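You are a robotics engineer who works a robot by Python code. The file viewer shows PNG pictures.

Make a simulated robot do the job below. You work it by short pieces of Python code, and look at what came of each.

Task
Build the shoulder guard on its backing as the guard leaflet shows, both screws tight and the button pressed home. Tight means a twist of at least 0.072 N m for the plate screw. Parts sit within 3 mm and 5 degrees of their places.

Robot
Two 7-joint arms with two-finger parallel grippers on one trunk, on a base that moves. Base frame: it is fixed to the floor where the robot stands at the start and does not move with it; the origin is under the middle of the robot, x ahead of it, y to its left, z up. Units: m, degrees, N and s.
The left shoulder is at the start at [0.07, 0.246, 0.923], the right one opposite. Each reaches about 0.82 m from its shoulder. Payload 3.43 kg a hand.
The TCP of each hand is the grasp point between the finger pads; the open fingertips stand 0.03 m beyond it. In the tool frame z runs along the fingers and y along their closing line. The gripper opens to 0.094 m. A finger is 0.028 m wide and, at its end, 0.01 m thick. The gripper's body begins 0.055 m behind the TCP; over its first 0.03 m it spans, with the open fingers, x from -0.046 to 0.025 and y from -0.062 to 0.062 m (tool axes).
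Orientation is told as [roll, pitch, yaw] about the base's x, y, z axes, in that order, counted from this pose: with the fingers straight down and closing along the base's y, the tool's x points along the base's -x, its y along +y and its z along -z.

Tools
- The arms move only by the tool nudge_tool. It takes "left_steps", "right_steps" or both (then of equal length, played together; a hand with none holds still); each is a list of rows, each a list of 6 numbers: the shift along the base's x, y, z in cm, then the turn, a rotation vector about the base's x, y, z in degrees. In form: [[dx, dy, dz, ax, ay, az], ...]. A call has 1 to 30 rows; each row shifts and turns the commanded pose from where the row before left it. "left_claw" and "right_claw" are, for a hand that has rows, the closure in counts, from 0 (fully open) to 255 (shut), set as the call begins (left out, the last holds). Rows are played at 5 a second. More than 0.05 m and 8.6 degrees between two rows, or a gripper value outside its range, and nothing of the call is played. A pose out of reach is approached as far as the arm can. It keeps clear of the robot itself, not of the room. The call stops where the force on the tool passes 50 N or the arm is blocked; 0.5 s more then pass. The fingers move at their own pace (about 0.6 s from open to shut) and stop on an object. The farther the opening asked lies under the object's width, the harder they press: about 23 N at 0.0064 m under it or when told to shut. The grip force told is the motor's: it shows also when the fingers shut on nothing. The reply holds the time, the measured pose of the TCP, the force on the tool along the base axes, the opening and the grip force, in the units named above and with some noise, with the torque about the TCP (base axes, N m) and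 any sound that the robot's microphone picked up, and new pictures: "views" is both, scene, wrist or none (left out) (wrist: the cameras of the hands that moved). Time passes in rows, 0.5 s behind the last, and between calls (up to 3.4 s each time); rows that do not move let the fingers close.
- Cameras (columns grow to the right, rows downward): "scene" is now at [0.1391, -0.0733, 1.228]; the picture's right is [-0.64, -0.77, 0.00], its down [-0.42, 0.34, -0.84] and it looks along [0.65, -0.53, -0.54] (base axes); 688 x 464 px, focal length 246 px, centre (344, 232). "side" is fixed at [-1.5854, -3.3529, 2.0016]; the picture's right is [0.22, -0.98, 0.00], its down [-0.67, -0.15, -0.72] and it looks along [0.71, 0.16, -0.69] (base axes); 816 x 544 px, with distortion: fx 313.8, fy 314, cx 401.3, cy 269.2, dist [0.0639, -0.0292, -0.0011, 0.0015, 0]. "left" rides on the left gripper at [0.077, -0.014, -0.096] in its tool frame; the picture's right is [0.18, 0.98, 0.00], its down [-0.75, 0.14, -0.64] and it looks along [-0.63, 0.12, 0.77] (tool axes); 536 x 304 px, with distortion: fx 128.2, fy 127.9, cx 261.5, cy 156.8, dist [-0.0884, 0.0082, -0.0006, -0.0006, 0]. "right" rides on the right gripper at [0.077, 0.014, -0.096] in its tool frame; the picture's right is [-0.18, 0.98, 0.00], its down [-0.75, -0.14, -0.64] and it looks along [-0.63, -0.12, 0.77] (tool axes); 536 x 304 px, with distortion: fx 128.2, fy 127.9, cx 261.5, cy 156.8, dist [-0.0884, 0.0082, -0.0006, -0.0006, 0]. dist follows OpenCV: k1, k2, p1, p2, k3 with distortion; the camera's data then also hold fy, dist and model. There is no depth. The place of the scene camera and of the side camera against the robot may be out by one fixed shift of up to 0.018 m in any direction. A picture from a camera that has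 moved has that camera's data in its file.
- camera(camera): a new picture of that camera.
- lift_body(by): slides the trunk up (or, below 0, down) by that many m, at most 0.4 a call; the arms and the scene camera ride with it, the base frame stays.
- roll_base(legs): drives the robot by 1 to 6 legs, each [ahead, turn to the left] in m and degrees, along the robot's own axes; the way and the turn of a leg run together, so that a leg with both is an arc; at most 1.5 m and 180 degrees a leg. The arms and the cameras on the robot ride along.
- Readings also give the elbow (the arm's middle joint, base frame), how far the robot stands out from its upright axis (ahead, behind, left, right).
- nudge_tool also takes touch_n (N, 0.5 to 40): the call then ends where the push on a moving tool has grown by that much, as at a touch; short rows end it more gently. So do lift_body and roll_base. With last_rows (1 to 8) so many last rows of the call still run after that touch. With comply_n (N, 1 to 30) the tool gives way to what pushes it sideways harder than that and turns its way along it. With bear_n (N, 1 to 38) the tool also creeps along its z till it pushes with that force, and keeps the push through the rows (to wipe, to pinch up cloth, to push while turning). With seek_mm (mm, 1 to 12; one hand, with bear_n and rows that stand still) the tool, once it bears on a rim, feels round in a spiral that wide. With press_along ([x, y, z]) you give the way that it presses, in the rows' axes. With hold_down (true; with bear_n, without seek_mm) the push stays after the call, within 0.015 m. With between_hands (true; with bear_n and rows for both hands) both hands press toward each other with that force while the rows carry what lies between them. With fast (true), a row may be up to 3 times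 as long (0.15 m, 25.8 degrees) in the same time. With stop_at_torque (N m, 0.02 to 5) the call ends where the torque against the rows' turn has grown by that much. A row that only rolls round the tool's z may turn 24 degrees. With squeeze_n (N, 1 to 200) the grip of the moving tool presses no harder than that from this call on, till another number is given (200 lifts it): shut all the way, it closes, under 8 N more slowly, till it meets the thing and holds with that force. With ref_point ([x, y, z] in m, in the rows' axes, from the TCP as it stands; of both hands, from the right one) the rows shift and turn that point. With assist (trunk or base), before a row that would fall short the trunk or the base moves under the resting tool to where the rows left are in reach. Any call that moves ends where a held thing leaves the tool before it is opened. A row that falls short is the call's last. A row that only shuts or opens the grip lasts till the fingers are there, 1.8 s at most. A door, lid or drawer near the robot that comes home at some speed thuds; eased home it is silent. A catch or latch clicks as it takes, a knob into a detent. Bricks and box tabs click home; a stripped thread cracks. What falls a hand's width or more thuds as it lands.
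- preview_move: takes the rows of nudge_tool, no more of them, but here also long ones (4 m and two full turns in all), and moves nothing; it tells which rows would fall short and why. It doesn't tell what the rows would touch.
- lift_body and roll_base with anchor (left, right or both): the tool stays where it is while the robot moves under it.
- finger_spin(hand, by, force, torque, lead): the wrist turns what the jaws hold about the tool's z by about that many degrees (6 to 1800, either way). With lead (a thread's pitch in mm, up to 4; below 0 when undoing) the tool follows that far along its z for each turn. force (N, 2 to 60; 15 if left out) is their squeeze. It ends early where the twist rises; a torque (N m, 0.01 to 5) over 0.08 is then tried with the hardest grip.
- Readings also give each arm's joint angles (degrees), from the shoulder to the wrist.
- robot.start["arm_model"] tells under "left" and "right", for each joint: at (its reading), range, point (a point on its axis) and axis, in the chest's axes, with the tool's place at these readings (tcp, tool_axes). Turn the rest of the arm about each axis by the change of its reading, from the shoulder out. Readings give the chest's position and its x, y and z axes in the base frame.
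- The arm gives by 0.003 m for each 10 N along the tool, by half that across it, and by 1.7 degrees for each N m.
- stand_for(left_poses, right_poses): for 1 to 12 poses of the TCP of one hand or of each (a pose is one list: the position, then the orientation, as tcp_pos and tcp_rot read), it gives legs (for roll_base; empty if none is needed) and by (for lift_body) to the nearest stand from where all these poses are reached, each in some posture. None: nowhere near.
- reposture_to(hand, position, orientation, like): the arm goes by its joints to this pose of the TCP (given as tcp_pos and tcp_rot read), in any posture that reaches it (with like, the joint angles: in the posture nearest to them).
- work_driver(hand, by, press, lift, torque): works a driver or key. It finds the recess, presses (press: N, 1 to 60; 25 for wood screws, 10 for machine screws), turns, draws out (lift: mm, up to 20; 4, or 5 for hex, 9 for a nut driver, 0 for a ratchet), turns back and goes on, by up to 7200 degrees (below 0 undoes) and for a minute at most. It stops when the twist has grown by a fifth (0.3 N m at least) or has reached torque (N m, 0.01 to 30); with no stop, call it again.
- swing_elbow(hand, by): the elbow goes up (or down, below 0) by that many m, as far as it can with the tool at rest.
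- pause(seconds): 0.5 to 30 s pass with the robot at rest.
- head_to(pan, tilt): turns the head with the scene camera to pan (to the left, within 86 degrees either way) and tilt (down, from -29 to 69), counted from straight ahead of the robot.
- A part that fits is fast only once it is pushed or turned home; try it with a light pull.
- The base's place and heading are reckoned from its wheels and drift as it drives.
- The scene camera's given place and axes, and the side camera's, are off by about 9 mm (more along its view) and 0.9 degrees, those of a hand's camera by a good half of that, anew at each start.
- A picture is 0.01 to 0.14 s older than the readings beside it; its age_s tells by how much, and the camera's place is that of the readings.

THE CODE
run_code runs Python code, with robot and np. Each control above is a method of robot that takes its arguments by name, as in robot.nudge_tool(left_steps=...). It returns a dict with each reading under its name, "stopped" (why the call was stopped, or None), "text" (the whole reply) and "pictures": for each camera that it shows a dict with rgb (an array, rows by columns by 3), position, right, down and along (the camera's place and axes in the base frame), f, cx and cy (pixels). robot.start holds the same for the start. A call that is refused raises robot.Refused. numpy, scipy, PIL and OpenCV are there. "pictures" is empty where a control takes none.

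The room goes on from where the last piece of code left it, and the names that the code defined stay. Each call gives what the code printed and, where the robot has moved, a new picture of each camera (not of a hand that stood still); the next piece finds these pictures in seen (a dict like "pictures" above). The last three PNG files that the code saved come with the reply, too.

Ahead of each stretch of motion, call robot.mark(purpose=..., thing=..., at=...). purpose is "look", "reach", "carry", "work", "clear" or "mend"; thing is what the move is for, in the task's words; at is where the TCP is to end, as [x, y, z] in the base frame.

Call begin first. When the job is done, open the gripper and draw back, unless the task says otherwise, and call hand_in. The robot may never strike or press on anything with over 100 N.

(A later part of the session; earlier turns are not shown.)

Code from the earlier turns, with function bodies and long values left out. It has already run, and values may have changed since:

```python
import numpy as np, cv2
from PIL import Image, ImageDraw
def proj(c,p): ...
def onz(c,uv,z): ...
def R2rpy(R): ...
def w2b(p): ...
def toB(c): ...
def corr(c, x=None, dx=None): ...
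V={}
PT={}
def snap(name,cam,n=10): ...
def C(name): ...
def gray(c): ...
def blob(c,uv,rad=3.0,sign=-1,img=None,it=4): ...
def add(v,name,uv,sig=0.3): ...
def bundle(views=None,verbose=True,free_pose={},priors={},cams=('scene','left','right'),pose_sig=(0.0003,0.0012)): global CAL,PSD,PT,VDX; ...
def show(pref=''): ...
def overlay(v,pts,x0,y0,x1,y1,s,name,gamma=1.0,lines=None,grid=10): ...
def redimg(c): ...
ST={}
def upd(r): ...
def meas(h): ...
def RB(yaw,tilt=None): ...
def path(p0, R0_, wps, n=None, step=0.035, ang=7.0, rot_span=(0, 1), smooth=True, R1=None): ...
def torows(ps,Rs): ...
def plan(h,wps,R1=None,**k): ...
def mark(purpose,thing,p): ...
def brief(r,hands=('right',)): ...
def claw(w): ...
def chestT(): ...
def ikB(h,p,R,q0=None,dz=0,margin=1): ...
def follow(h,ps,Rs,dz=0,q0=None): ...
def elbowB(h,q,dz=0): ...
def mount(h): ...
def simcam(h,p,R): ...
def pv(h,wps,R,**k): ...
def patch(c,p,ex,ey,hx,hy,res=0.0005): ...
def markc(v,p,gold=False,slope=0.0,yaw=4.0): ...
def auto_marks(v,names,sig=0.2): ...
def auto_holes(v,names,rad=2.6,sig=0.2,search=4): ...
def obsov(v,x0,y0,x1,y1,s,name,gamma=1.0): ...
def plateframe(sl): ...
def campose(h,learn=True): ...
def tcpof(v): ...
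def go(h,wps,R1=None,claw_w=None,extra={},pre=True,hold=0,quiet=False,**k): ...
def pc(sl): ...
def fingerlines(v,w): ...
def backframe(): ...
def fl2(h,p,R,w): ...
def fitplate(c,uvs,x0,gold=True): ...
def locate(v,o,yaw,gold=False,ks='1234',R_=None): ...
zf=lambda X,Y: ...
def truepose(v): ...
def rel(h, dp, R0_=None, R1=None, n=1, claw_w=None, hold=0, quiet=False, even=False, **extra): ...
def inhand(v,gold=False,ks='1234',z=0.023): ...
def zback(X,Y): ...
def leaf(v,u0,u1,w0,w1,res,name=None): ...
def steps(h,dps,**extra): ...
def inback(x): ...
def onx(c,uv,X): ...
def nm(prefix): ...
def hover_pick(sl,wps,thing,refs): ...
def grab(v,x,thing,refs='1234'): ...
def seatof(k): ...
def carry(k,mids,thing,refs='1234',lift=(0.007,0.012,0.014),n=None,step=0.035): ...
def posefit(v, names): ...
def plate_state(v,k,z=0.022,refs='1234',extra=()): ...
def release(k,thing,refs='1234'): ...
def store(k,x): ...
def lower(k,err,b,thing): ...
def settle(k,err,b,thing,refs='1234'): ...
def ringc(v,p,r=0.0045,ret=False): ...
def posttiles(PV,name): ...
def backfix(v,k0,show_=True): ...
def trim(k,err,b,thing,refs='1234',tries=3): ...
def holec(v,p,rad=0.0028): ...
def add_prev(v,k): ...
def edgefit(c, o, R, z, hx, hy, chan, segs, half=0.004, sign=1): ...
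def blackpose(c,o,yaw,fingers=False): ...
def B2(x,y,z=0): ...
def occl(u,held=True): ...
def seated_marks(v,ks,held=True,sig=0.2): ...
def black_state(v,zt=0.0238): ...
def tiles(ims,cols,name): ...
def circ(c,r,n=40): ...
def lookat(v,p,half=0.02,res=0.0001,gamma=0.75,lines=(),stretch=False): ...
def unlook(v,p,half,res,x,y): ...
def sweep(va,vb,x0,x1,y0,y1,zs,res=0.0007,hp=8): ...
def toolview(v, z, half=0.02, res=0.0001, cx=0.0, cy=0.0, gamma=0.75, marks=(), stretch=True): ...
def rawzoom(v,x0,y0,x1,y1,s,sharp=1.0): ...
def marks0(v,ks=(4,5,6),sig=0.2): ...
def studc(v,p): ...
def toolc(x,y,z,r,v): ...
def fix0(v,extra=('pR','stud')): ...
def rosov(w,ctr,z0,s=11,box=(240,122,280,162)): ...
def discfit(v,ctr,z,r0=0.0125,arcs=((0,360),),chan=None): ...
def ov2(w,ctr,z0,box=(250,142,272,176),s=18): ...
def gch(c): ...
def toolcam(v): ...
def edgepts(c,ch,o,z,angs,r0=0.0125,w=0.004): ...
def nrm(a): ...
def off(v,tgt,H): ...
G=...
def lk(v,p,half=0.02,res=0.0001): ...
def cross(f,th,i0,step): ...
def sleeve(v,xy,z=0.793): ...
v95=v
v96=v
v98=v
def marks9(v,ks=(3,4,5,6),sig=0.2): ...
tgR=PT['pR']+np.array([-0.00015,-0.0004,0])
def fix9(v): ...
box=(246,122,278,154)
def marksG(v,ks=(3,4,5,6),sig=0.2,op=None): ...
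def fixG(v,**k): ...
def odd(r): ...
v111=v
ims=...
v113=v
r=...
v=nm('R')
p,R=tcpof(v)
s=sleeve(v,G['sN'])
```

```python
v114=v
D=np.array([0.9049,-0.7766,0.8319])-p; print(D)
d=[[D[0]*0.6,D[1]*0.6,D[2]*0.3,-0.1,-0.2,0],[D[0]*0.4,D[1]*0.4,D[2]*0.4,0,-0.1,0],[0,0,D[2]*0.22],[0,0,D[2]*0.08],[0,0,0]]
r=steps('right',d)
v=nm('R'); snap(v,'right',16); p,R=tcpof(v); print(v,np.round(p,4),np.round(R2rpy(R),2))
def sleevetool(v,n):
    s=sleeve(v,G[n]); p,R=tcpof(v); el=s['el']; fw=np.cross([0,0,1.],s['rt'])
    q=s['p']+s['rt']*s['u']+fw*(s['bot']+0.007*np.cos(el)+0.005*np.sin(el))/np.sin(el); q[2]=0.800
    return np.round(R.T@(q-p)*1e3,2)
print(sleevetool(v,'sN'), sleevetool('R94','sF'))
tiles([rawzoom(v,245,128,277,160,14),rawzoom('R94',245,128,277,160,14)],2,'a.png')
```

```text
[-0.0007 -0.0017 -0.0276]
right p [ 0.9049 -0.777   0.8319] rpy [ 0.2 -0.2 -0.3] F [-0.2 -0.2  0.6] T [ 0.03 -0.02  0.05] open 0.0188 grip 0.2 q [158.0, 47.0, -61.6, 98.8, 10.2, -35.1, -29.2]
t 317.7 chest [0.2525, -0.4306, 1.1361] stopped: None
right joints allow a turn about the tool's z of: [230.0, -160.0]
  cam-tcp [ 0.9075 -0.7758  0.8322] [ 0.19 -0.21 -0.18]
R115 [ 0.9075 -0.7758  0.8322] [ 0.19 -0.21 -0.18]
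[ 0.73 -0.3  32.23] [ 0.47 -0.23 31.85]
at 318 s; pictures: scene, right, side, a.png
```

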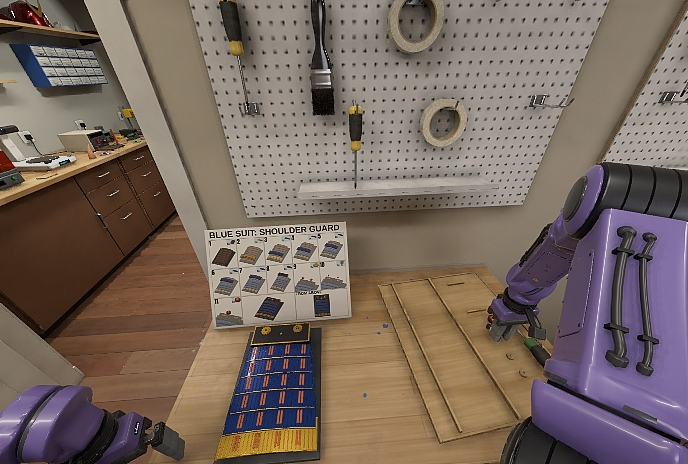

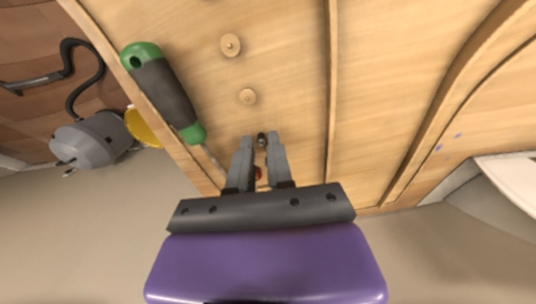

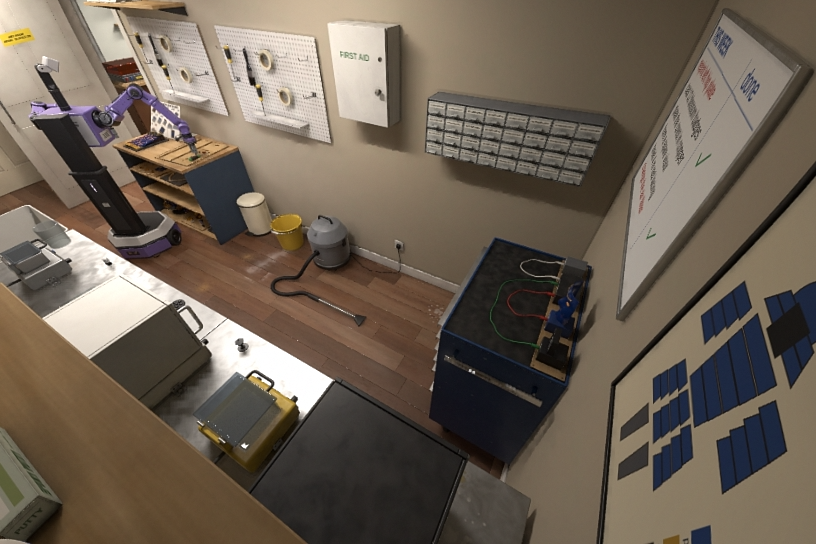

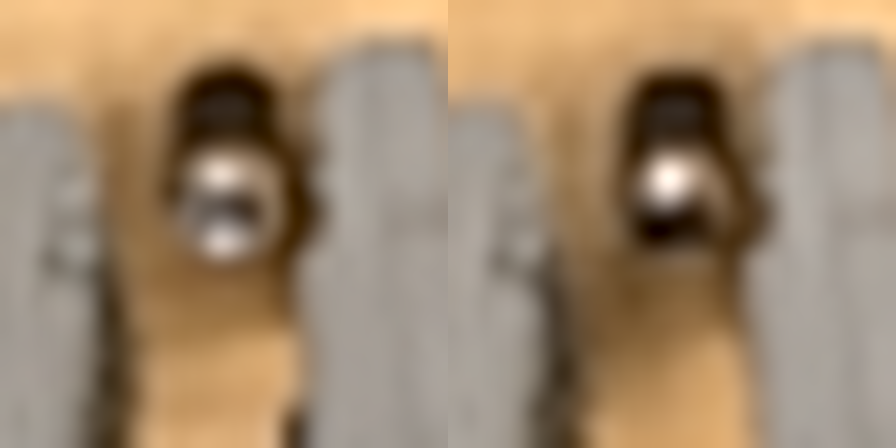

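```python
v115=v
r=steps('right',[[0,0,-0.0006]])
v=nm('R'); snap(v,'right',12); print(sleevetool(v,'sN')); a=rawzoom(v,245,122,277,154,14); v116=v
r=steps('right',[[0,0,0]],claw_w=0)
print(ST['right_opening'])
if 0.0078<ST['right_opening']<0.0086:
    mark('carry','second screw',[0.9643,-0.1333,0.880])
    r=steps('right',[[0,0,0.001],[0,0,0.002],[0,0,0.004],[0,0,0.005],[0,0,0.005],[0,0,0.005],[0,0,0.004]],touch_n=5)
v=nm('R'); snap(v,'right',16); p,R=tcpof(v)
tiles([a,rawzoom(v,245,122,277,154,14),rawzoom(v96,245,122,277,154,14)],3,'a.png')
```

```text
right p [ 0.9047 -0.7771  0.8321] rpy [ 0.2 -0.2 -0.3] F [-0.7  0.2  0.9] T [-0.01 -0.03  0.01] open 0.0188 grip 0.0 q [158.0, 47.0, -61.6, 98.8, 10.2, -35.1, -29.2]
t 317.9 chest [0.2522, -0.4307, 1.1361] stopped: None
right joints allow a turn about the tool's z of: [230.0, -160.0]
  cam-tcp [ 0.9072 -0.776   0.8325] [ 0.19 -0.22 -0.18]
[ 0.46 -0.27 32.45]
right p [ 0.9048 -0.7771  0.8318] rpy [ 0.2 -0.2 -0.3] F [-0.4 -0.7 -1.3] T [-0.01  0.01  0.02] open 0.0077 grip 22.9 q [156.5, 46.7, -61.3, 98.7, 12.7, -35.1, -31.1]
t 318.5 chest [0.2525, -0.4306, 1.137] stopped: None
right joints allow a turn about the tool's z of: [230.0, -160.0]
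  cam-tcp [ 0.9075 -0.7759  0.8321] [ 0.18 -0.2  -0.16]
0.0077
at 319 s; pictures: scene, right, side, a.png
```

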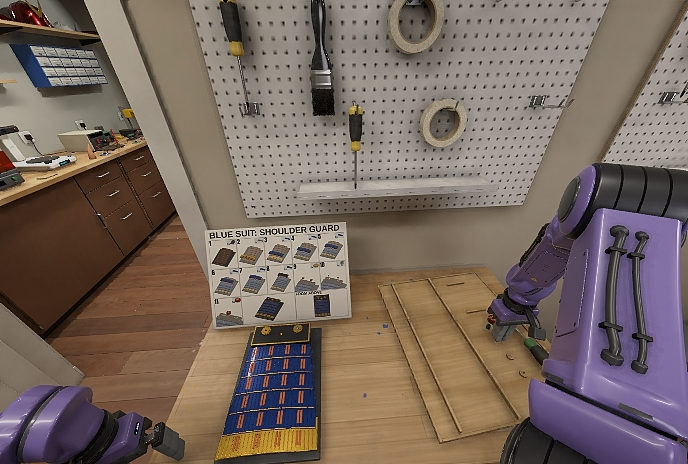

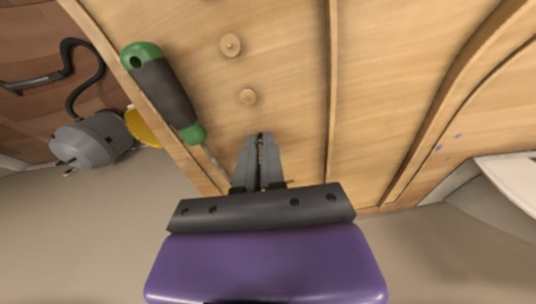

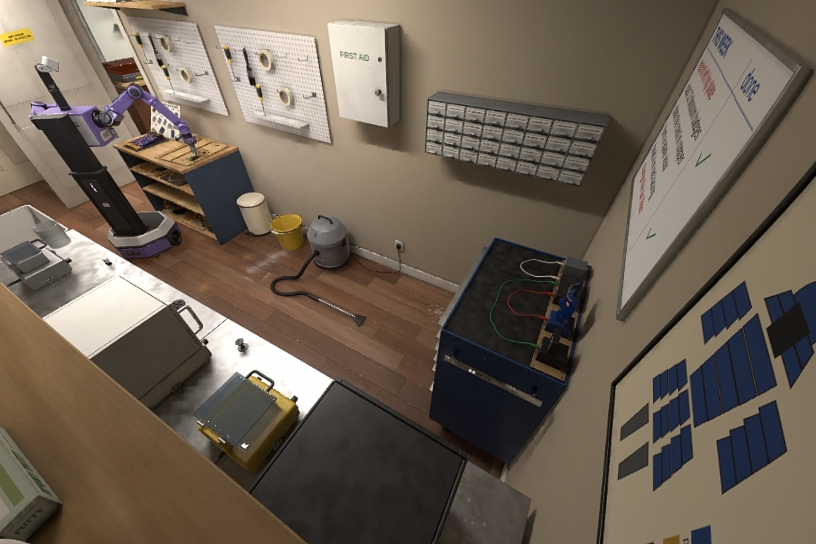

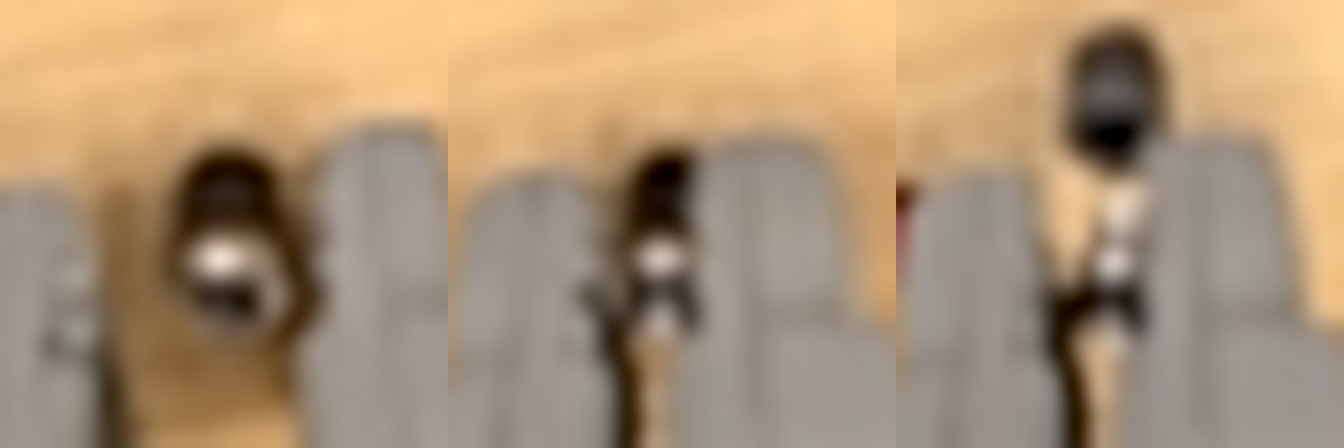

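```python
r=steps('right',[[0,0,-0.0007],[0,0,0]],claw_w=0.014)
v=nm('R'); snap(v,'right',12); print(sleevetool(v,'sN')); a=rawzoom(v,245,122,277,154,14); v118=v
r=steps('right',[[0,0,0]],claw_w=0)
print(ST['right_opening'])
v=nm('R'); snap(v,'right',16); p,R=tcpof(v)
tiles([a,rawzoom(v,245,122,277,154,14),rawzoom(v95,245,122,277,154,14)],3,'a.png')
```

```text
right p [ 0.9048 -0.7754  0.831 ] rpy [ 0.2 -0.2 -0.3] F [0.7 0.6 0. ] T [-0.01  0.03  0.  ] open 0.0137 grip 0.0 q [156.5, 46.8, -61.3, 98.8, 12.7, -34.9, -31.2]
t 319.3 chest [0.2523, -0.4307, 1.137] stopped: None
right joints allow a turn about the tool's z of: [230.0, -160.0]
  cam-tcp [ 0.9066 -0.7757  0.8313] [ 0.11 -0.18 -0.2 ]
[-0.15 -1.1  31.31]
right p [ 0.905  -0.7751  0.8309] rpy [ 0.2 -0.2 -0.3] F [-0.3  1.5 -0.3] T [ 0.03  0.03 -0.01] open 0.0107 grip 23.1 q [156.4, 46.8, -61.2, 98.7, 12.7, -34.9, -31.1]
t 319.9 chest [0.2524, -0.4305, 1.137] stopped: None
right joints allow a turn about the tool's z of: [230.0, -160.0]
  cam-tcp [ 0.9068 -0.7754  0.8313] [ 0.1  -0.15 -0.22]
0.0107
at 320 s; pictures: scene, side, a.png
```

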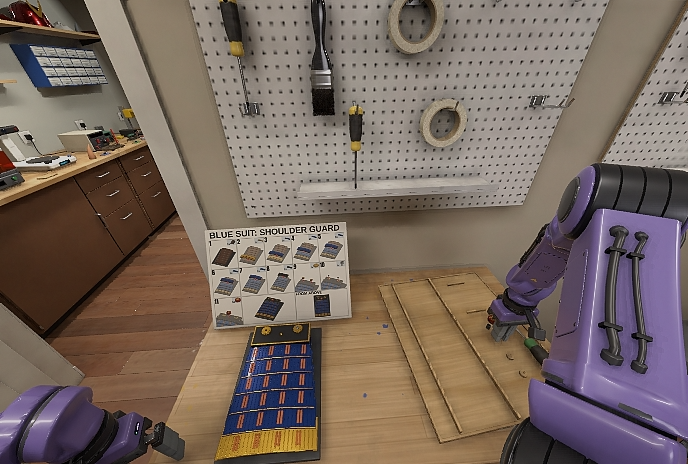

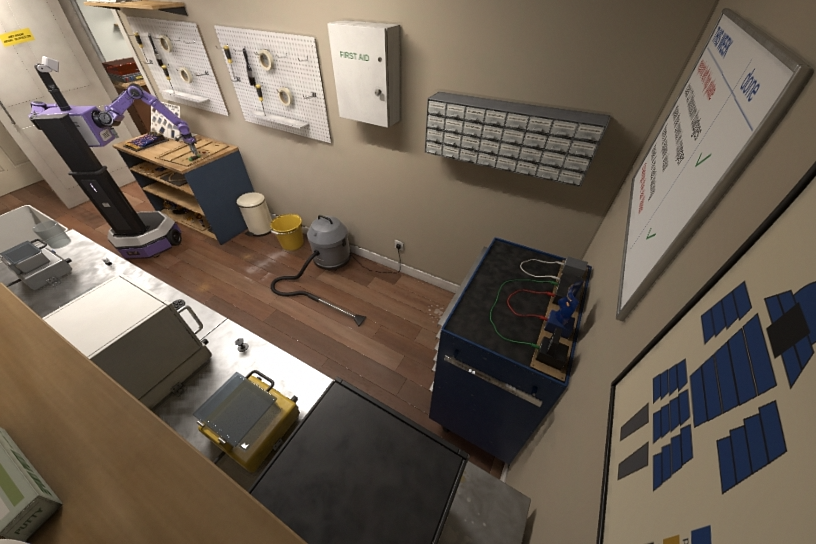

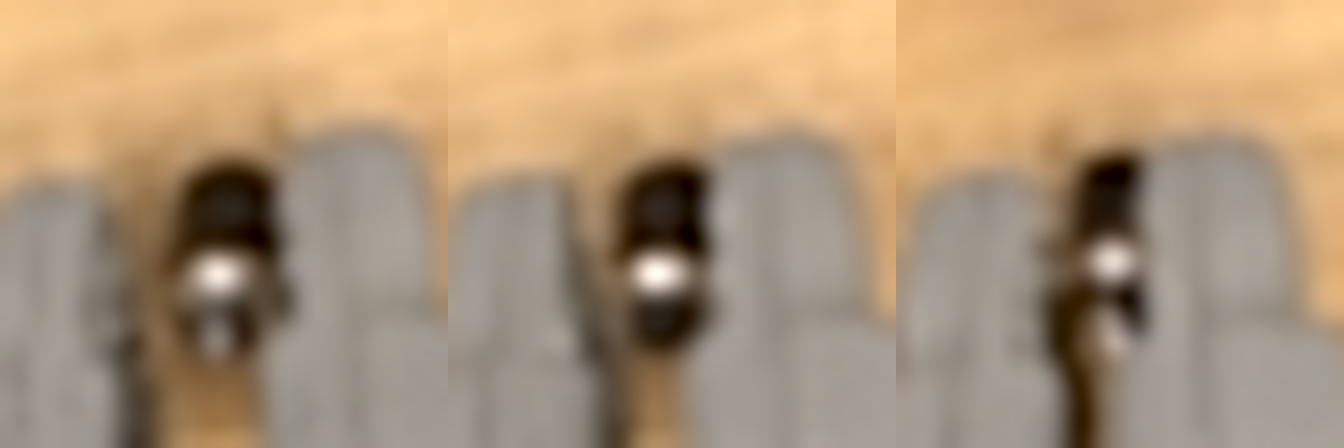

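```python
r=steps('right',[[0,0,0],[0.0004,-0.0002,0.0012],[0.0003,-0.0001,0.0012]],claw_w=0.0137)
r=steps('right',[[0,0,0]]+[[0,0,-0.0003]]*12,claw_w=0.0096,touch_n=1.5)
v=nm('R'); snap(v,'right',12); a=rawzoom(v,245,122,277,154,14); v120=v
tiles([a,rawzoom(v95,245,122,277,154,14)],2,'a.png')
```

```text
right p [ 0.9065 -0.7764  0.8348] rpy [ 0.1 -0.3 -0.2] F [ 0.2 -0.6 -0.5] T [-0.01 -0.04  0.01] open 0.0138 grip 0.0 q [156.6, 46.5, -61.4, 98.7, 12.8, -35.3, -31.0]
t 320.9 chest [0.2523, -0.4306, 1.137] stopped: None
right joints allow a turn about the tool's z of: [230.0, -160.0]
  cam-tcp [ 0.9055 -0.7753  0.8327] [ 0.14 -0.22 -0.22]
right p [ 0.9057 -0.7756  0.8331] rpy [ 0.1 -0.3 -0.2] F [-0.  -0.2 -0.2] T [-0.02 -0.03  0.03] open 0.0094 grip 0.0 q [156.5, 46.7, -61.3, 98.6, 12.8, -35.3, -31.0]
t 322.9 chest [0.2523, -0.4307, 1.1369] stopped: stopped in row 8 (right hand): the force on the tool changed by as much as was asked; the commanded pose now lies on the row's line, as far along as the tool got
right joints allow a turn about the tool's z of: [230.0, -160.0]
stopped in row 8 (right hand): the force on the tool changed by as much as was asked; the commanded pose now lies on the row's line, as far along as the tool got
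  cam-tcp [ 0.9066 -0.7765  0.8317] [ 0.17 -0.12 -0.25]
at 323 s; pictures: scene, side, a.png
```

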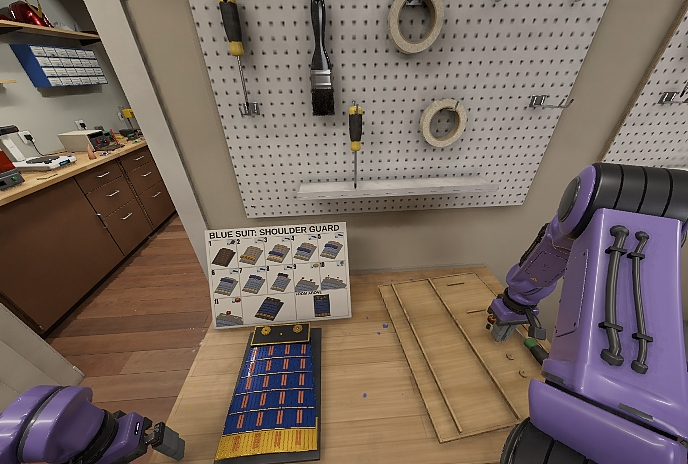

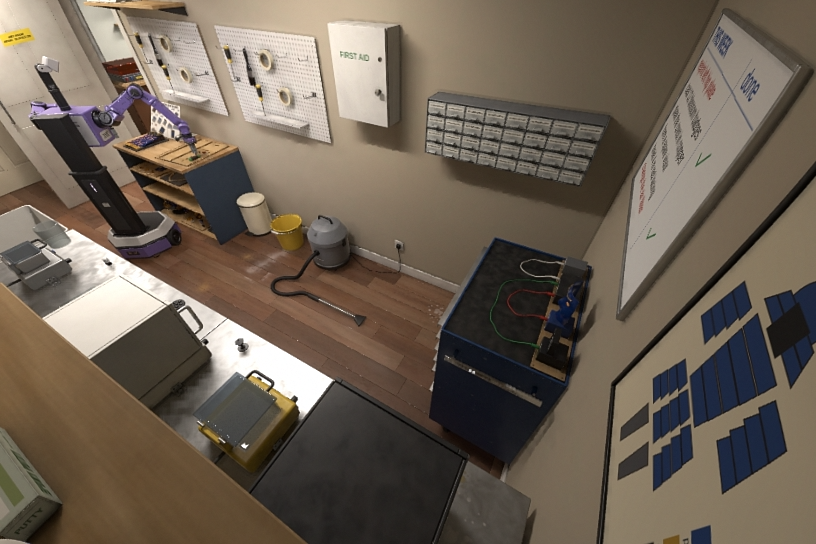

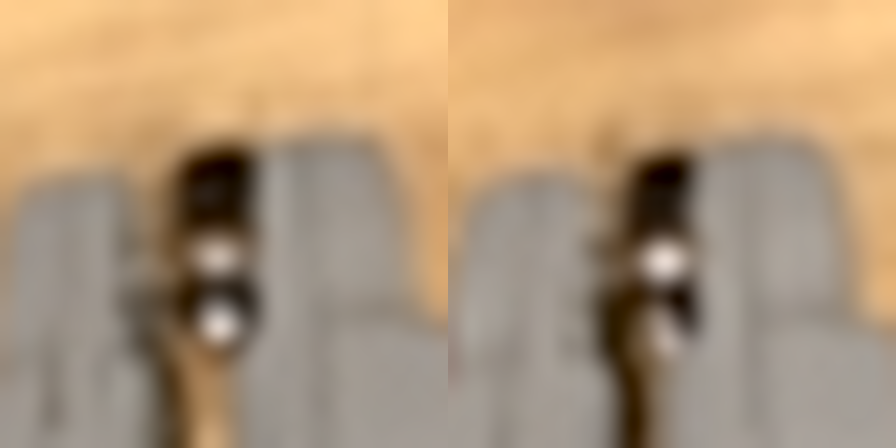

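```python
r=steps('right',[[0,0,0]],claw_w=0)
print(ST['right_opening'])
v=nm('R'); snap(v,'right',12); a=rawzoom(v,245,122,277,154,14); v121=v
if 0.0076<ST['right_opening']<0.0088:
    mark('carry','second screw',[0.9643,-0.1333,0.880])
    r=steps('right',[[0,0,0.001],[0,0,0.002],[0,0,0.004],[0,0,0.005],[0,0,0.005],[0,0,0.005],[0,0,0.004]],touch_n=5)
v=nm('R'); snap(v,'right',16); p,R=tcpof(v); v122=v
tiles([a,rawzoom(v,245,122,277,154,14),rawzoom(v96,245,122,277,154,14)],3,'a.png')
```

```text
right p [ 0.9058 -0.7756  0.8333] rpy [ 0.1 -0.3 -0.2] F [-0.4 -0.5  1.4] T [-0.02  0.01  0.  ] open 0.0076 grip 23.4 q [156.5, 46.7, -61.3, 98.5, 12.8, -35.3, -30.9]
t 323.4 chest [0.2523, -0.4306, 1.137] stopped: None
right joints allow a turn about the tool's z of: [230.0, -160.0]
  cam-tcp [ 0.9068 -0.7765  0.8318] [ 0.15 -0.11 -0.25]
0.0076
at 323 s; pictures: scene, side, a.png
```

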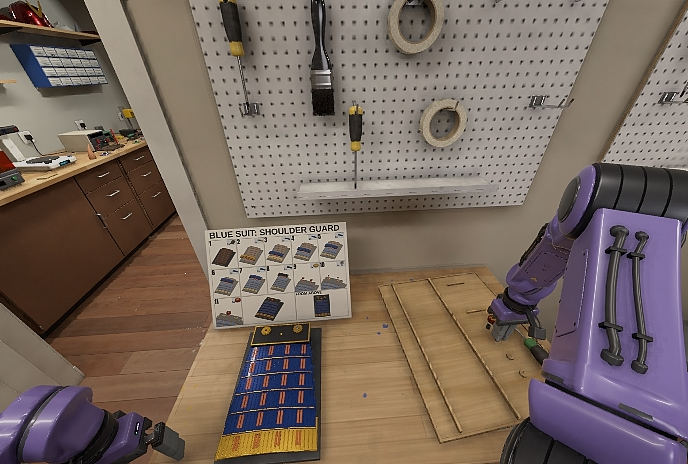

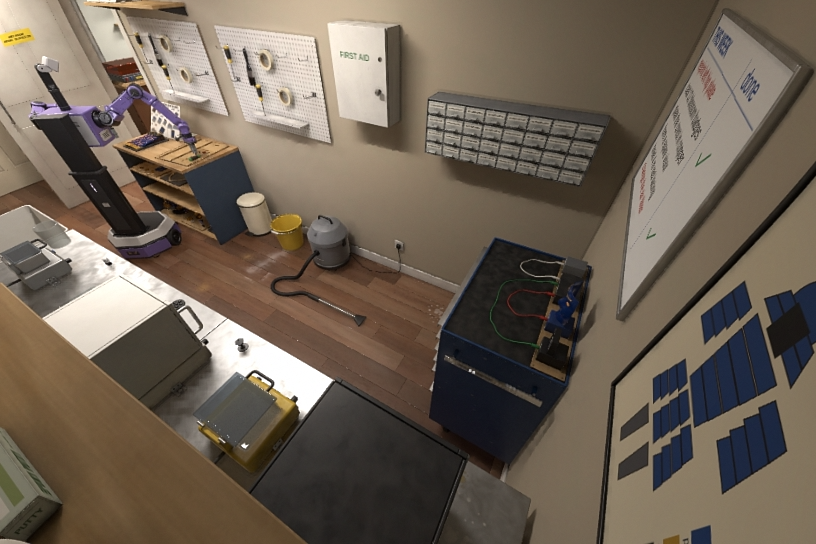

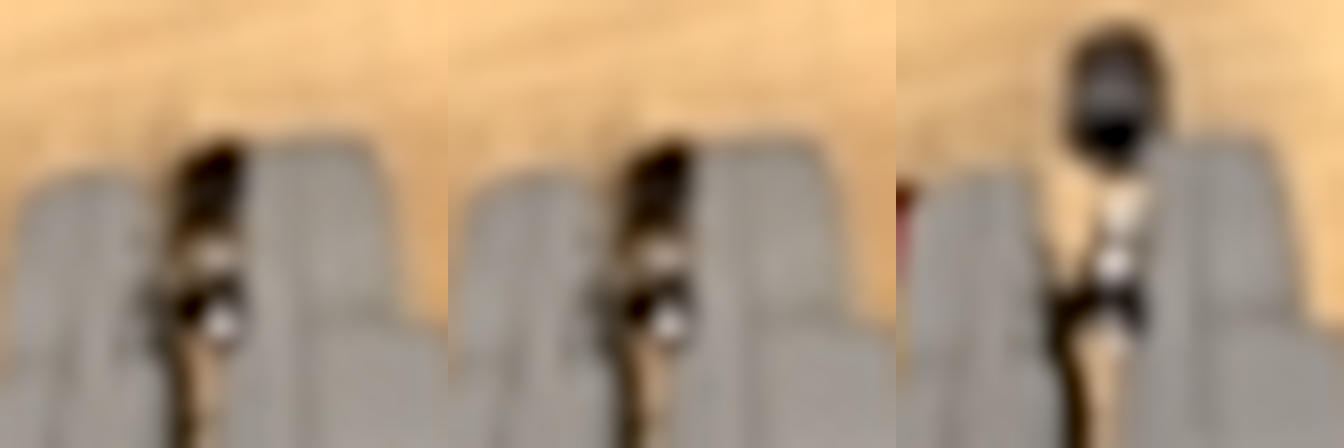

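```python
mark('carry','second screw',[0.9643,-0.1333,0.880])
r=steps('right',[[0,0,0.001],[0,0,0.002],[0,0,0.003]],touch_n=5)
if ST['right_opening']>0.0073 and not r['stopped']:
    r=steps('right',[[0,0,0.004],[0,0,0.005],[0,0,0.005],[0,0,0.006]],touch_n=5)
v=nm('R'); snap(v,'right',16); p,R=tcpof(v); v123=v
def chim(w,bx=(250,126,272,152),s=16,H=(0.0012,-0.0006)):
    a=gch(V[w])[bx[1]:bx[3],bx[0]:bx[2]]; im=Image.fromarray((255*nrm(cv2.resize(a,None,fx=s,fy=s,interpolation=cv2.INTER_CUBIC))).astype(np.uint8)).convert('RGB')
    c=toolcam(w); dr=ImageDraw.Draw(im)
    for z,col,rr in ((0.0405,(255,0,0),0.0022),(0.0308,(0,255,0),0.0042)):
        dr.line([tuple(u) for u in (proj(c,circ([H[0],H[1],z],rr))-bx[:2]+.5)*s],fill=col)
    return im
bx=(250,126,272,152)
tiles([rawzoom(v,*bx,16),rawzoom(v96,*bx,16),chim(v),chim(v96)],4,'a.png')
```

```text
right p [ 0.9055 -0.7771  0.8393] rpy [ 0.1 -0.3 -0.2] F [-0.1  1.  -0.3] T [-0.01  0.01 -0.01] open 0.0075 grip 23.0 q [157.2, 45.8, -61.9, 99.0, 13.1, -35.9, -30.9]
t 324.5 chest [0.2523, -0.4306, 1.1369] stopped: None
right joints allow a turn about the tool's z of: [230.0, -150.0]
  cam-tcp [ 0.9056 -0.7768  0.8389] [ 0.22 -0.26 -0.23]
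right p [ 0.9047 -0.7758  0.8586] rpy [ 0.1 -0.3 -0.2] F [-0.4 -0.   0.3] T [-0.01  0.02  0.  ] open 0.0075 grip 22.9 q [157.2, 42.2, -63.2, 100.2, 17.4, -38.5, -32.8]
t 325.8 chest [0.2521, -0.4306, 1.1367] stopped: None
right joints allow a turn about the tool's z of: [230.0, -150.0]
  cam-tcp [ 0.9067 -0.7771  0.8581] [ 0.19 -0.15 -0.21]
at 326 s; pictures: scene, right, side, a.png
```

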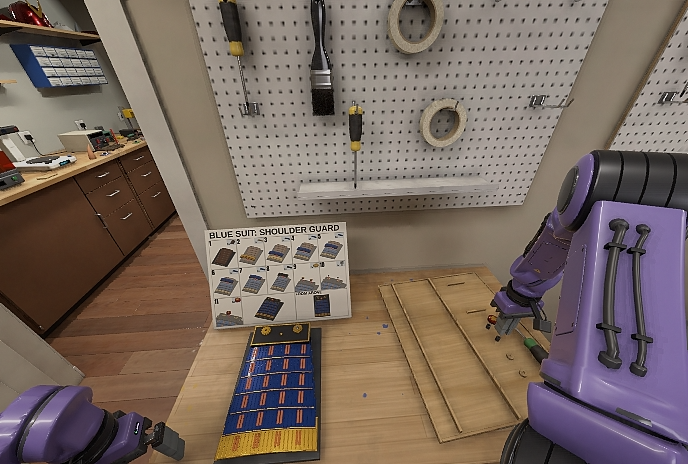

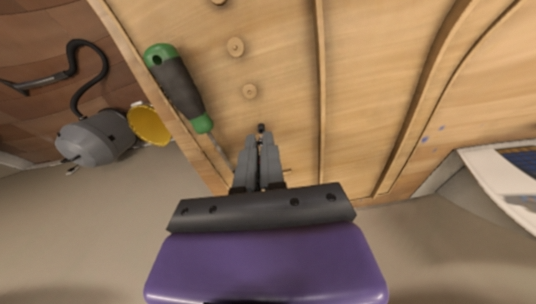

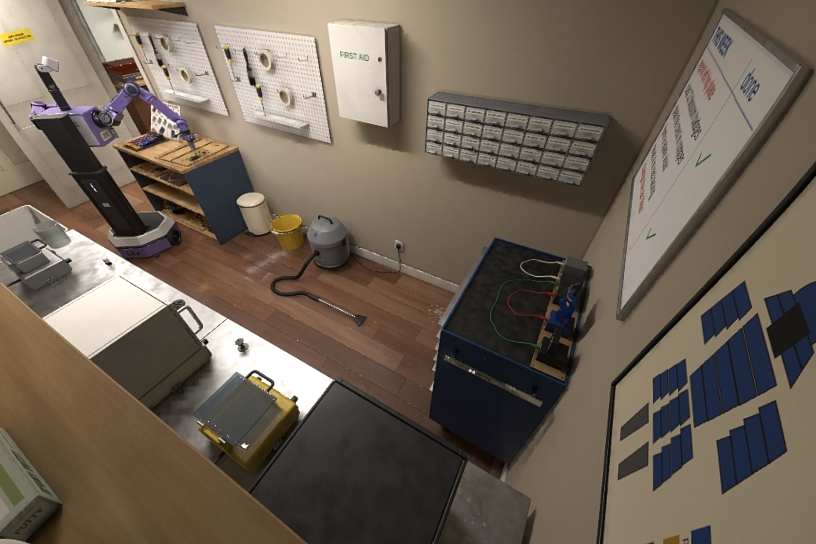

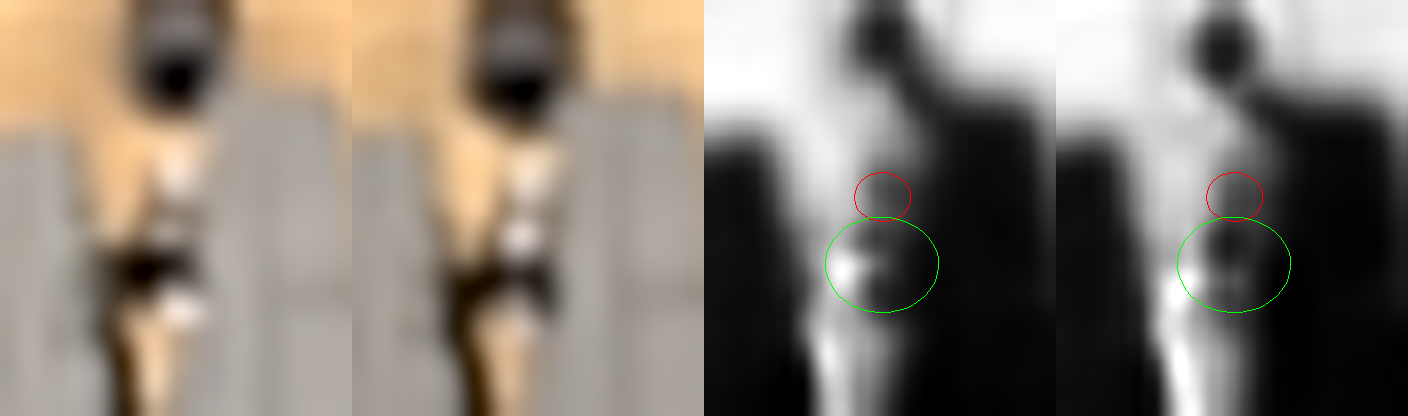

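```python
tgL=PT['pL']+np.array([-0.0002,-0.0004,0])
ST2=np.array([0.0016,-0.0006,0.0405])
tcp=tgL-RB(88.6)@ST2; tcp[2]=0.905; print(np.round(tcp,4))
r=go('right',[[0.91,-0.74,0.89],[0.935,-0.53,0.92],[0.958,-0.27,0.92],tcp],RB(88.6),rot_span=(0.05,0.9),hold=1)
v=nm('R'); snap(v,'right',16); p,R=fix9(v); print(v,np.round(p,4),np.round(R2rpy(R),2)); v124=v
e=off(v,tgL,ST2)
o,r0,er=discfit(v,PT['pL'],0.8397,arcs=((170,370),)); print('ros1',np.round((o-PT['pL'])*1e3,2),r0,er)
uv=holec(v,np.r_[PT['pL'][:2],0.8425]); print('hole',np.round((onz(C(v),uv,0.8425)-PT['pL'])*1e3,2))
bx=(248,118,274,150)
tiles([rosov(v,tgL,0.8377,s=13,box=bx),rosov(v98,tgR,0.8377,s=13,box=bx),chim(v,bx,13),chim(v98,bx,13)],4,'a.png')
```

```text
[ 0.9642 -0.1327  0.905 ]
right p [ 0.9635 -0.1324  0.9047] rpy [ 0.  -0.1 88.6] F [ 0.1  1.2 -0.2] T [-0.02 -0.04 -0.03] open 0.0075 grip 22.9 q [121.6, -6.0, 7.4, 66.4, 13.6, -64.4, -26.3]
t 331.0 chest [0.2524, -0.4303, 1.1371] stopped: None
right joints allow a turn about the tool's z of: [120.0, -180.0]
  cam-tcp [ 0.9628 -0.1317  0.9061] [-0.1 -0.1 88.6] err mm [-1.4  1.   1.1]
R124 fit 9 rms 0.20 [-0.12 -0.15 -0.85] [-0.   -0.02  0.06]
R124 [ 0.9626 -0.1318  0.9052] [-0.12 -0.1  88.66]
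held - target mm [-1.51  0.93 24.95] rpy [-0.12 -0.1  88.66]
ros1 [ 0.19 -1.26 -0.07] 0.011938056970519289 0.21821918627873885
hole [ 0.48 -0.85  2.73]
at 331 s; pictures: scene, right, side, a.png
```

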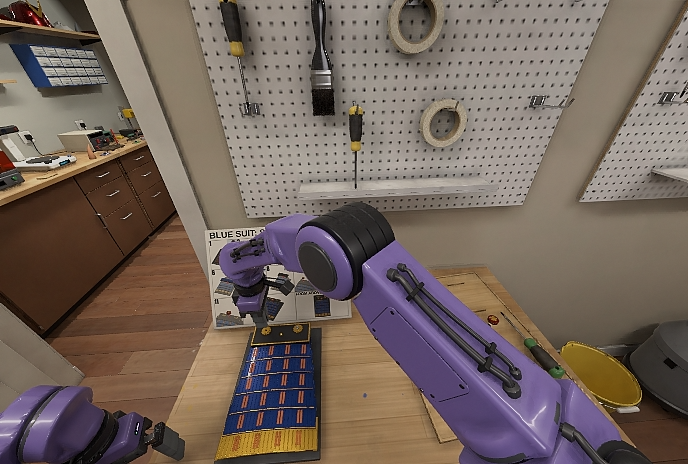

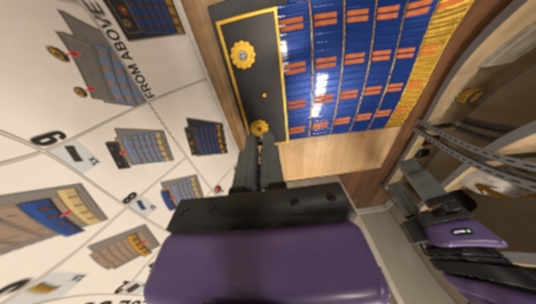

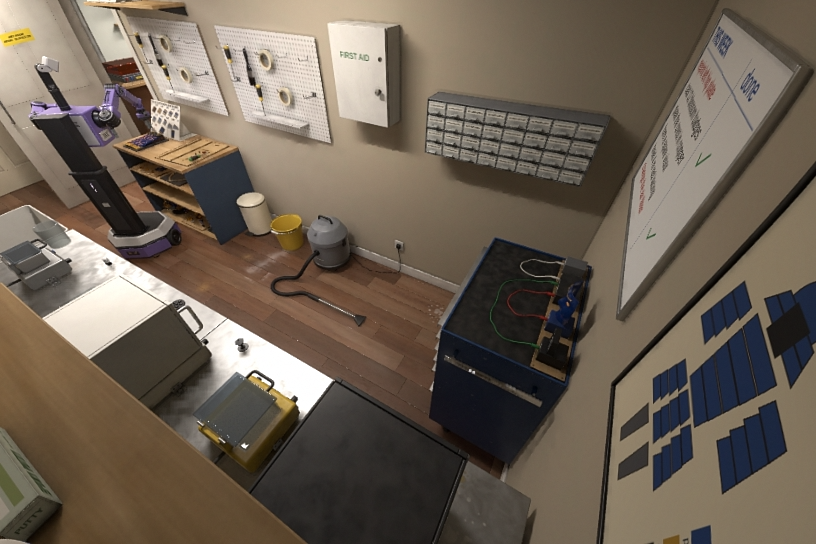

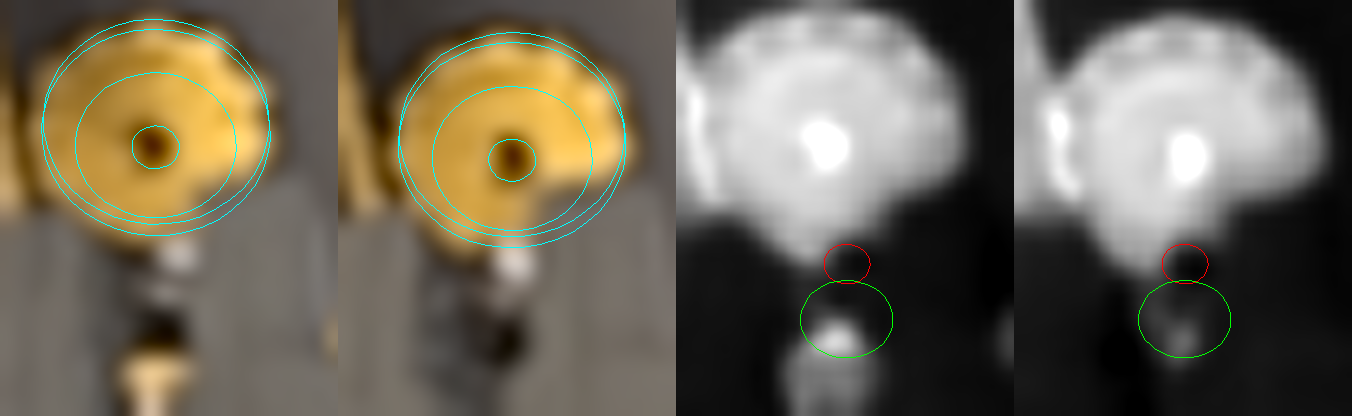

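```python
tgL=PT['pL']+np.array([0.0004,-0.00085,0]); ST2=np.array([0.00155,-0.0005,0.0405])
e=off(v,tgL,ST2)
D=np.array([-e[0]+0.0003,-e[1],0.8862-p[2]])
d=[[D[0]*0.6,D[1]*0.6,D[2]*0.35,0.1,0.1,0],[D[0]*0.4,D[1]*0.4,D[2]*0.4],[0,0,D[2]*0.25],[0,0,0]]
r=steps('right',d)
v=nm('R'); snap(v,'right',16); p,R=fix9(v); print(v,np.round(p,4)); e=off(v,tgL,ST2)
box=(246,122,278,154)
tiles([rosov(v,tgL,0.8377,s=14,box=box),rawzoom(v,*box,14),rosov('R99',tgR,0.8377,s=14,box=box)],3,'a.png')
for w,pp in ((v124,'pR'),(v,'pR')):
    o,r0,er=discfit(w,PT['pR'],0.8397); print('ros2',np.round((o-PT['pR'])*1e3,2),r0,er, 'stud',np.round((onz(C(w),studc(w,PT['stud']),PT['stud'][2])-PT['stud'])*1e3,2))
```

```text
held - target mm [-2.21  1.43 24.95] rpy [-0.12 -0.1  88.66]
right p [ 0.9657 -0.1342  0.8882] rpy [-0.1 -0.1 88.6] F [-0.5 -1.  -0.7] T [-0.   -0.03 -0.01] open 0.0075 grip 22.8 q [119.1, -5.9, 7.0, 65.3, 12.9, -62.7, -27.0]
t 332.1 chest [0.2523, -0.4304, 1.1371] stopped: None
right joints allow a turn about the tool's z of: [140.0, -180.0]
  cam-tcp [ 0.9662 -0.1329  0.8877] [-0.17 -0.2  88.57]
R125 fit 9 rms 0.62 [-0.79 -0.04 -1.23] [-0.01 -0.01  0.11]
R125 [ 0.9653 -0.133   0.8865]
held - target mm [0.46 0.37 6.19] rpy [-0.18 -0.18 88.68]
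ros2 [ 0.42 -0.54  0.01] 0.012416268603250685 0.2664228164422792 stud [ 0.51 -0.08  0.  ]
ros2 [ 0.11 -0.4   0.01] 0.01233301310534447 0.3106039092103989 stud [ 0.17 -0.12  0.  ]
at 332 s; pictures: scene, right, side, a.png
```

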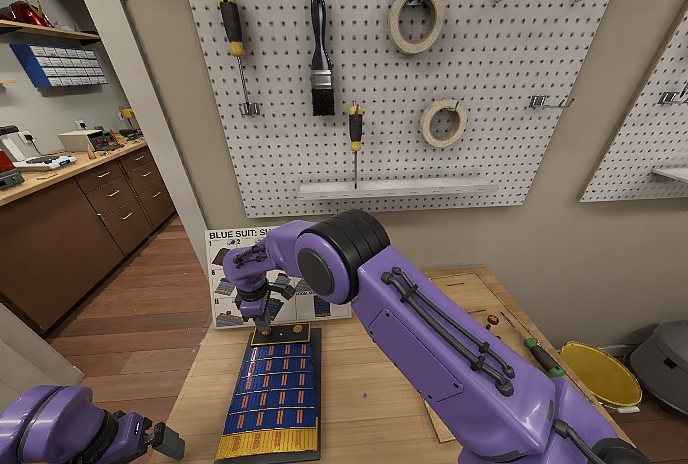

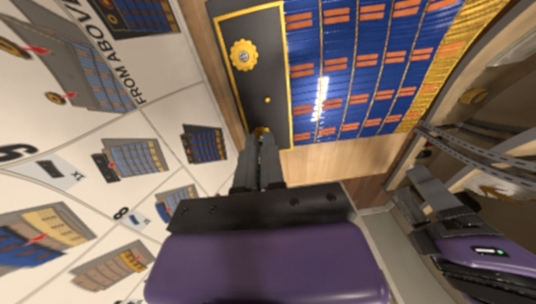

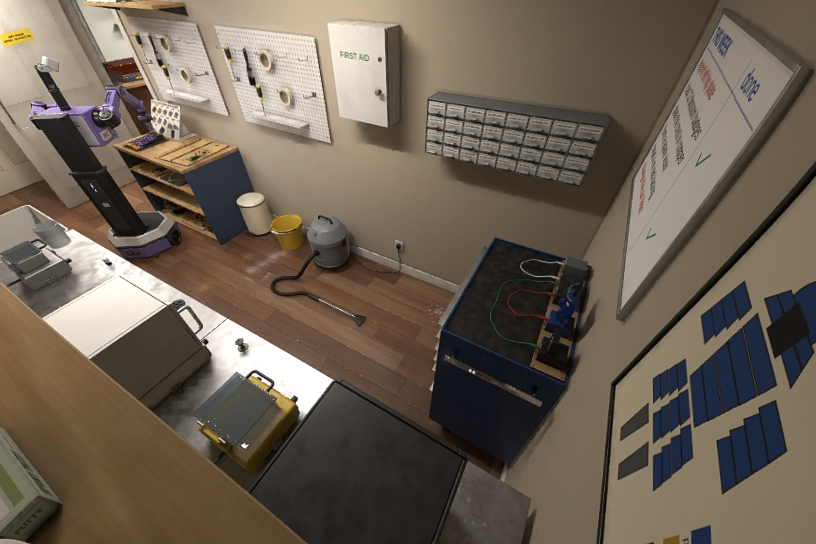

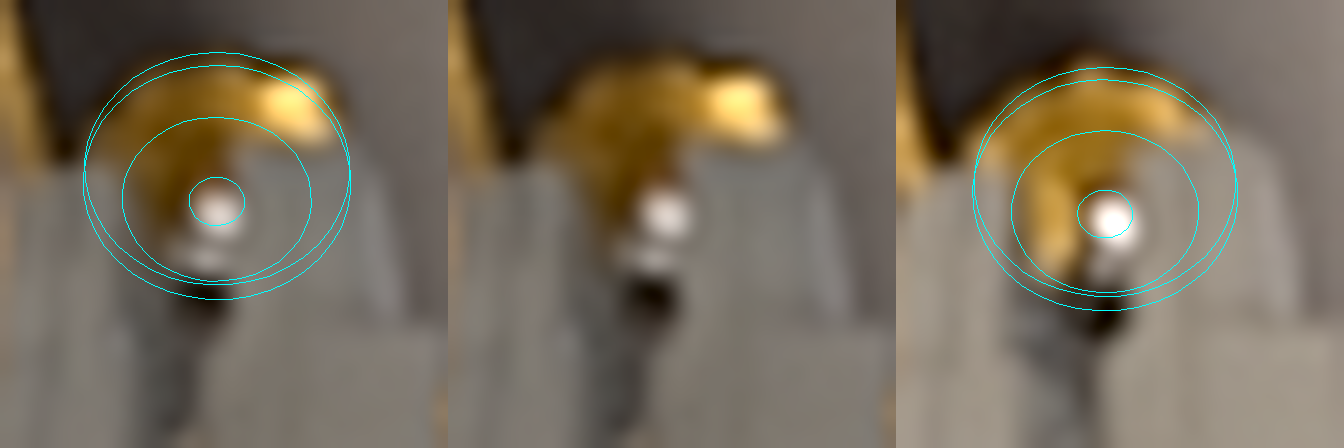

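```python
def refs(w):
    o,r0,er=discfit(w,PT['pR'],0.8397); s_=onz(C(w),studc(w,PT['stud']),PT['stud'][2])
    return ((o-PT['pR'])[:2]+(s_-PT['stud'])[:2])/2
ref0=refs(v124)
def offL(w):
    e=off(w,tgL,ST2); e[:2]-=refs(w)-ref0; print('   corrected',np.round(e*1e3,2)); return e
d=[[-0.0006,-0.0003,-0.0008],[0,0,-0.0007]]+[[0,0,-0.0004]]*20
r=steps('right',d,touch_n=2.0)
v=nm('R'); snap(v,'right',16); p,R=fix9(v); print(v,np.round(p,4)); e=offL(v)
tiles([rosov(v,tgL,0.8377,s=14,box=box),rawzoom(v,*box,14),rosov('R104',tgR,0.8377,s=14,box=box)],3,'a.png')
```

```text
right p [ 0.9666 -0.1344  0.882 ] rpy [ 0.  -0.1 88.6] F [ 0.1 -0.5 -0.2] T [-0.04 -0.   -0.01] open 0.0075 grip 23.0 q [118.6, -6.0, 6.9, 65.2, 12.8, -62.2, -27.2]
t 335.0 chest [0.2523, -0.4305, 1.1371] stopped: stopped in row 12 (right hand): the force on the tool changed by as much as was asked; the commanded pose now lies on the row's line, as far along as the tool got
right joints allow a turn about the tool's z of: [140.0, -180.0]
stopped in row 12 (right hand): the force on the tool changed by as much as was asked; the commanded pose now lies on the row's line, as far along as the tool got
  cam-tcp [ 0.9651 -0.1326  0.8819] [-0.16 -0.16 88.64]
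R126 fit 8 rms 0.59 [-0.78 -0.34 -1.  ] [-0.02 -0.01  0.11]
R126 [ 0.9642 -0.133   0.8809]
held - target mm [-0.6   0.31  0.65] rpy [-0.16 -0.13 88.75]
   corrected [ 0.22 -0.03  0.65]
at 335 s; pictures: scene, right, side, a.png
```

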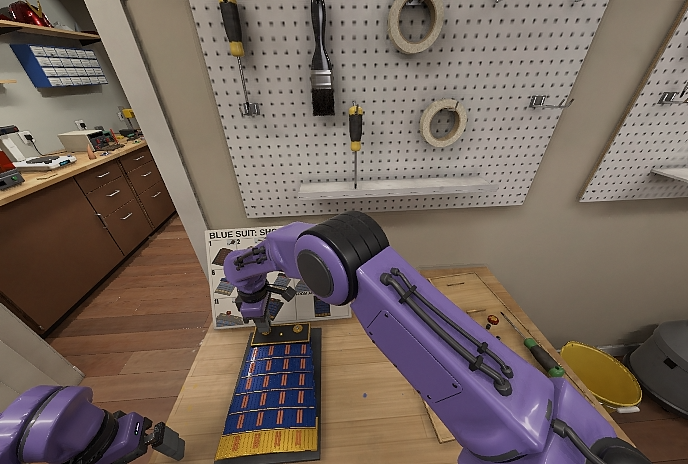

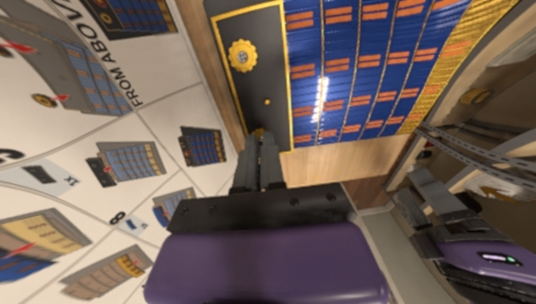

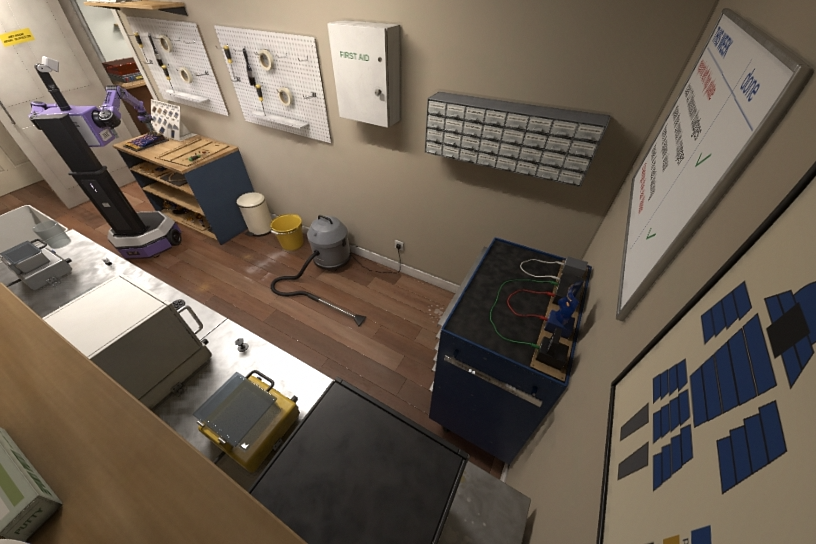

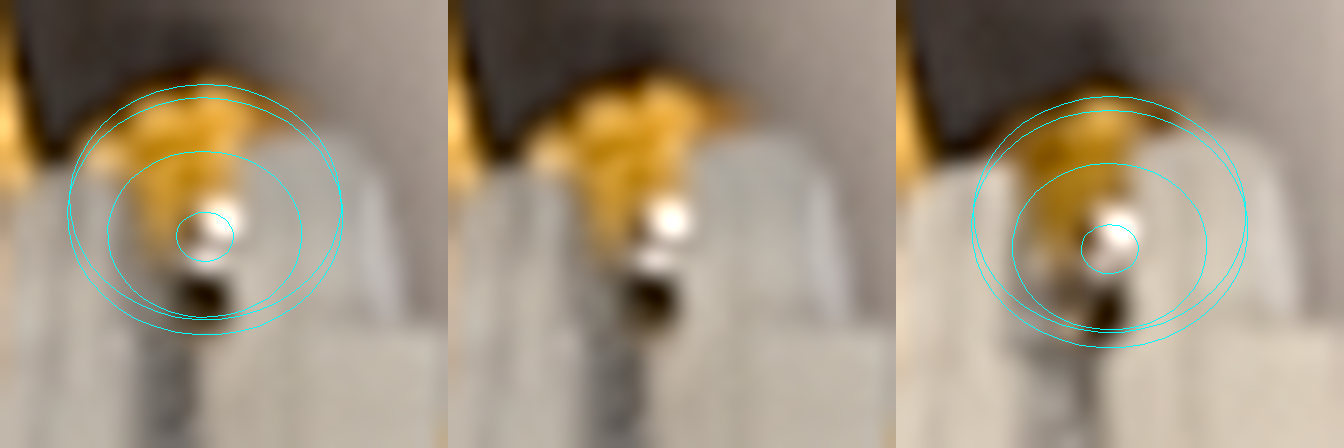

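```python
v126=v
pv=robot.preview_move(right_steps=[[0,0,0,0,0,-15]]*12); print(pv['text'][:500])
```

```text
every row is in reach
at 335 s; pictures: scene, side
```

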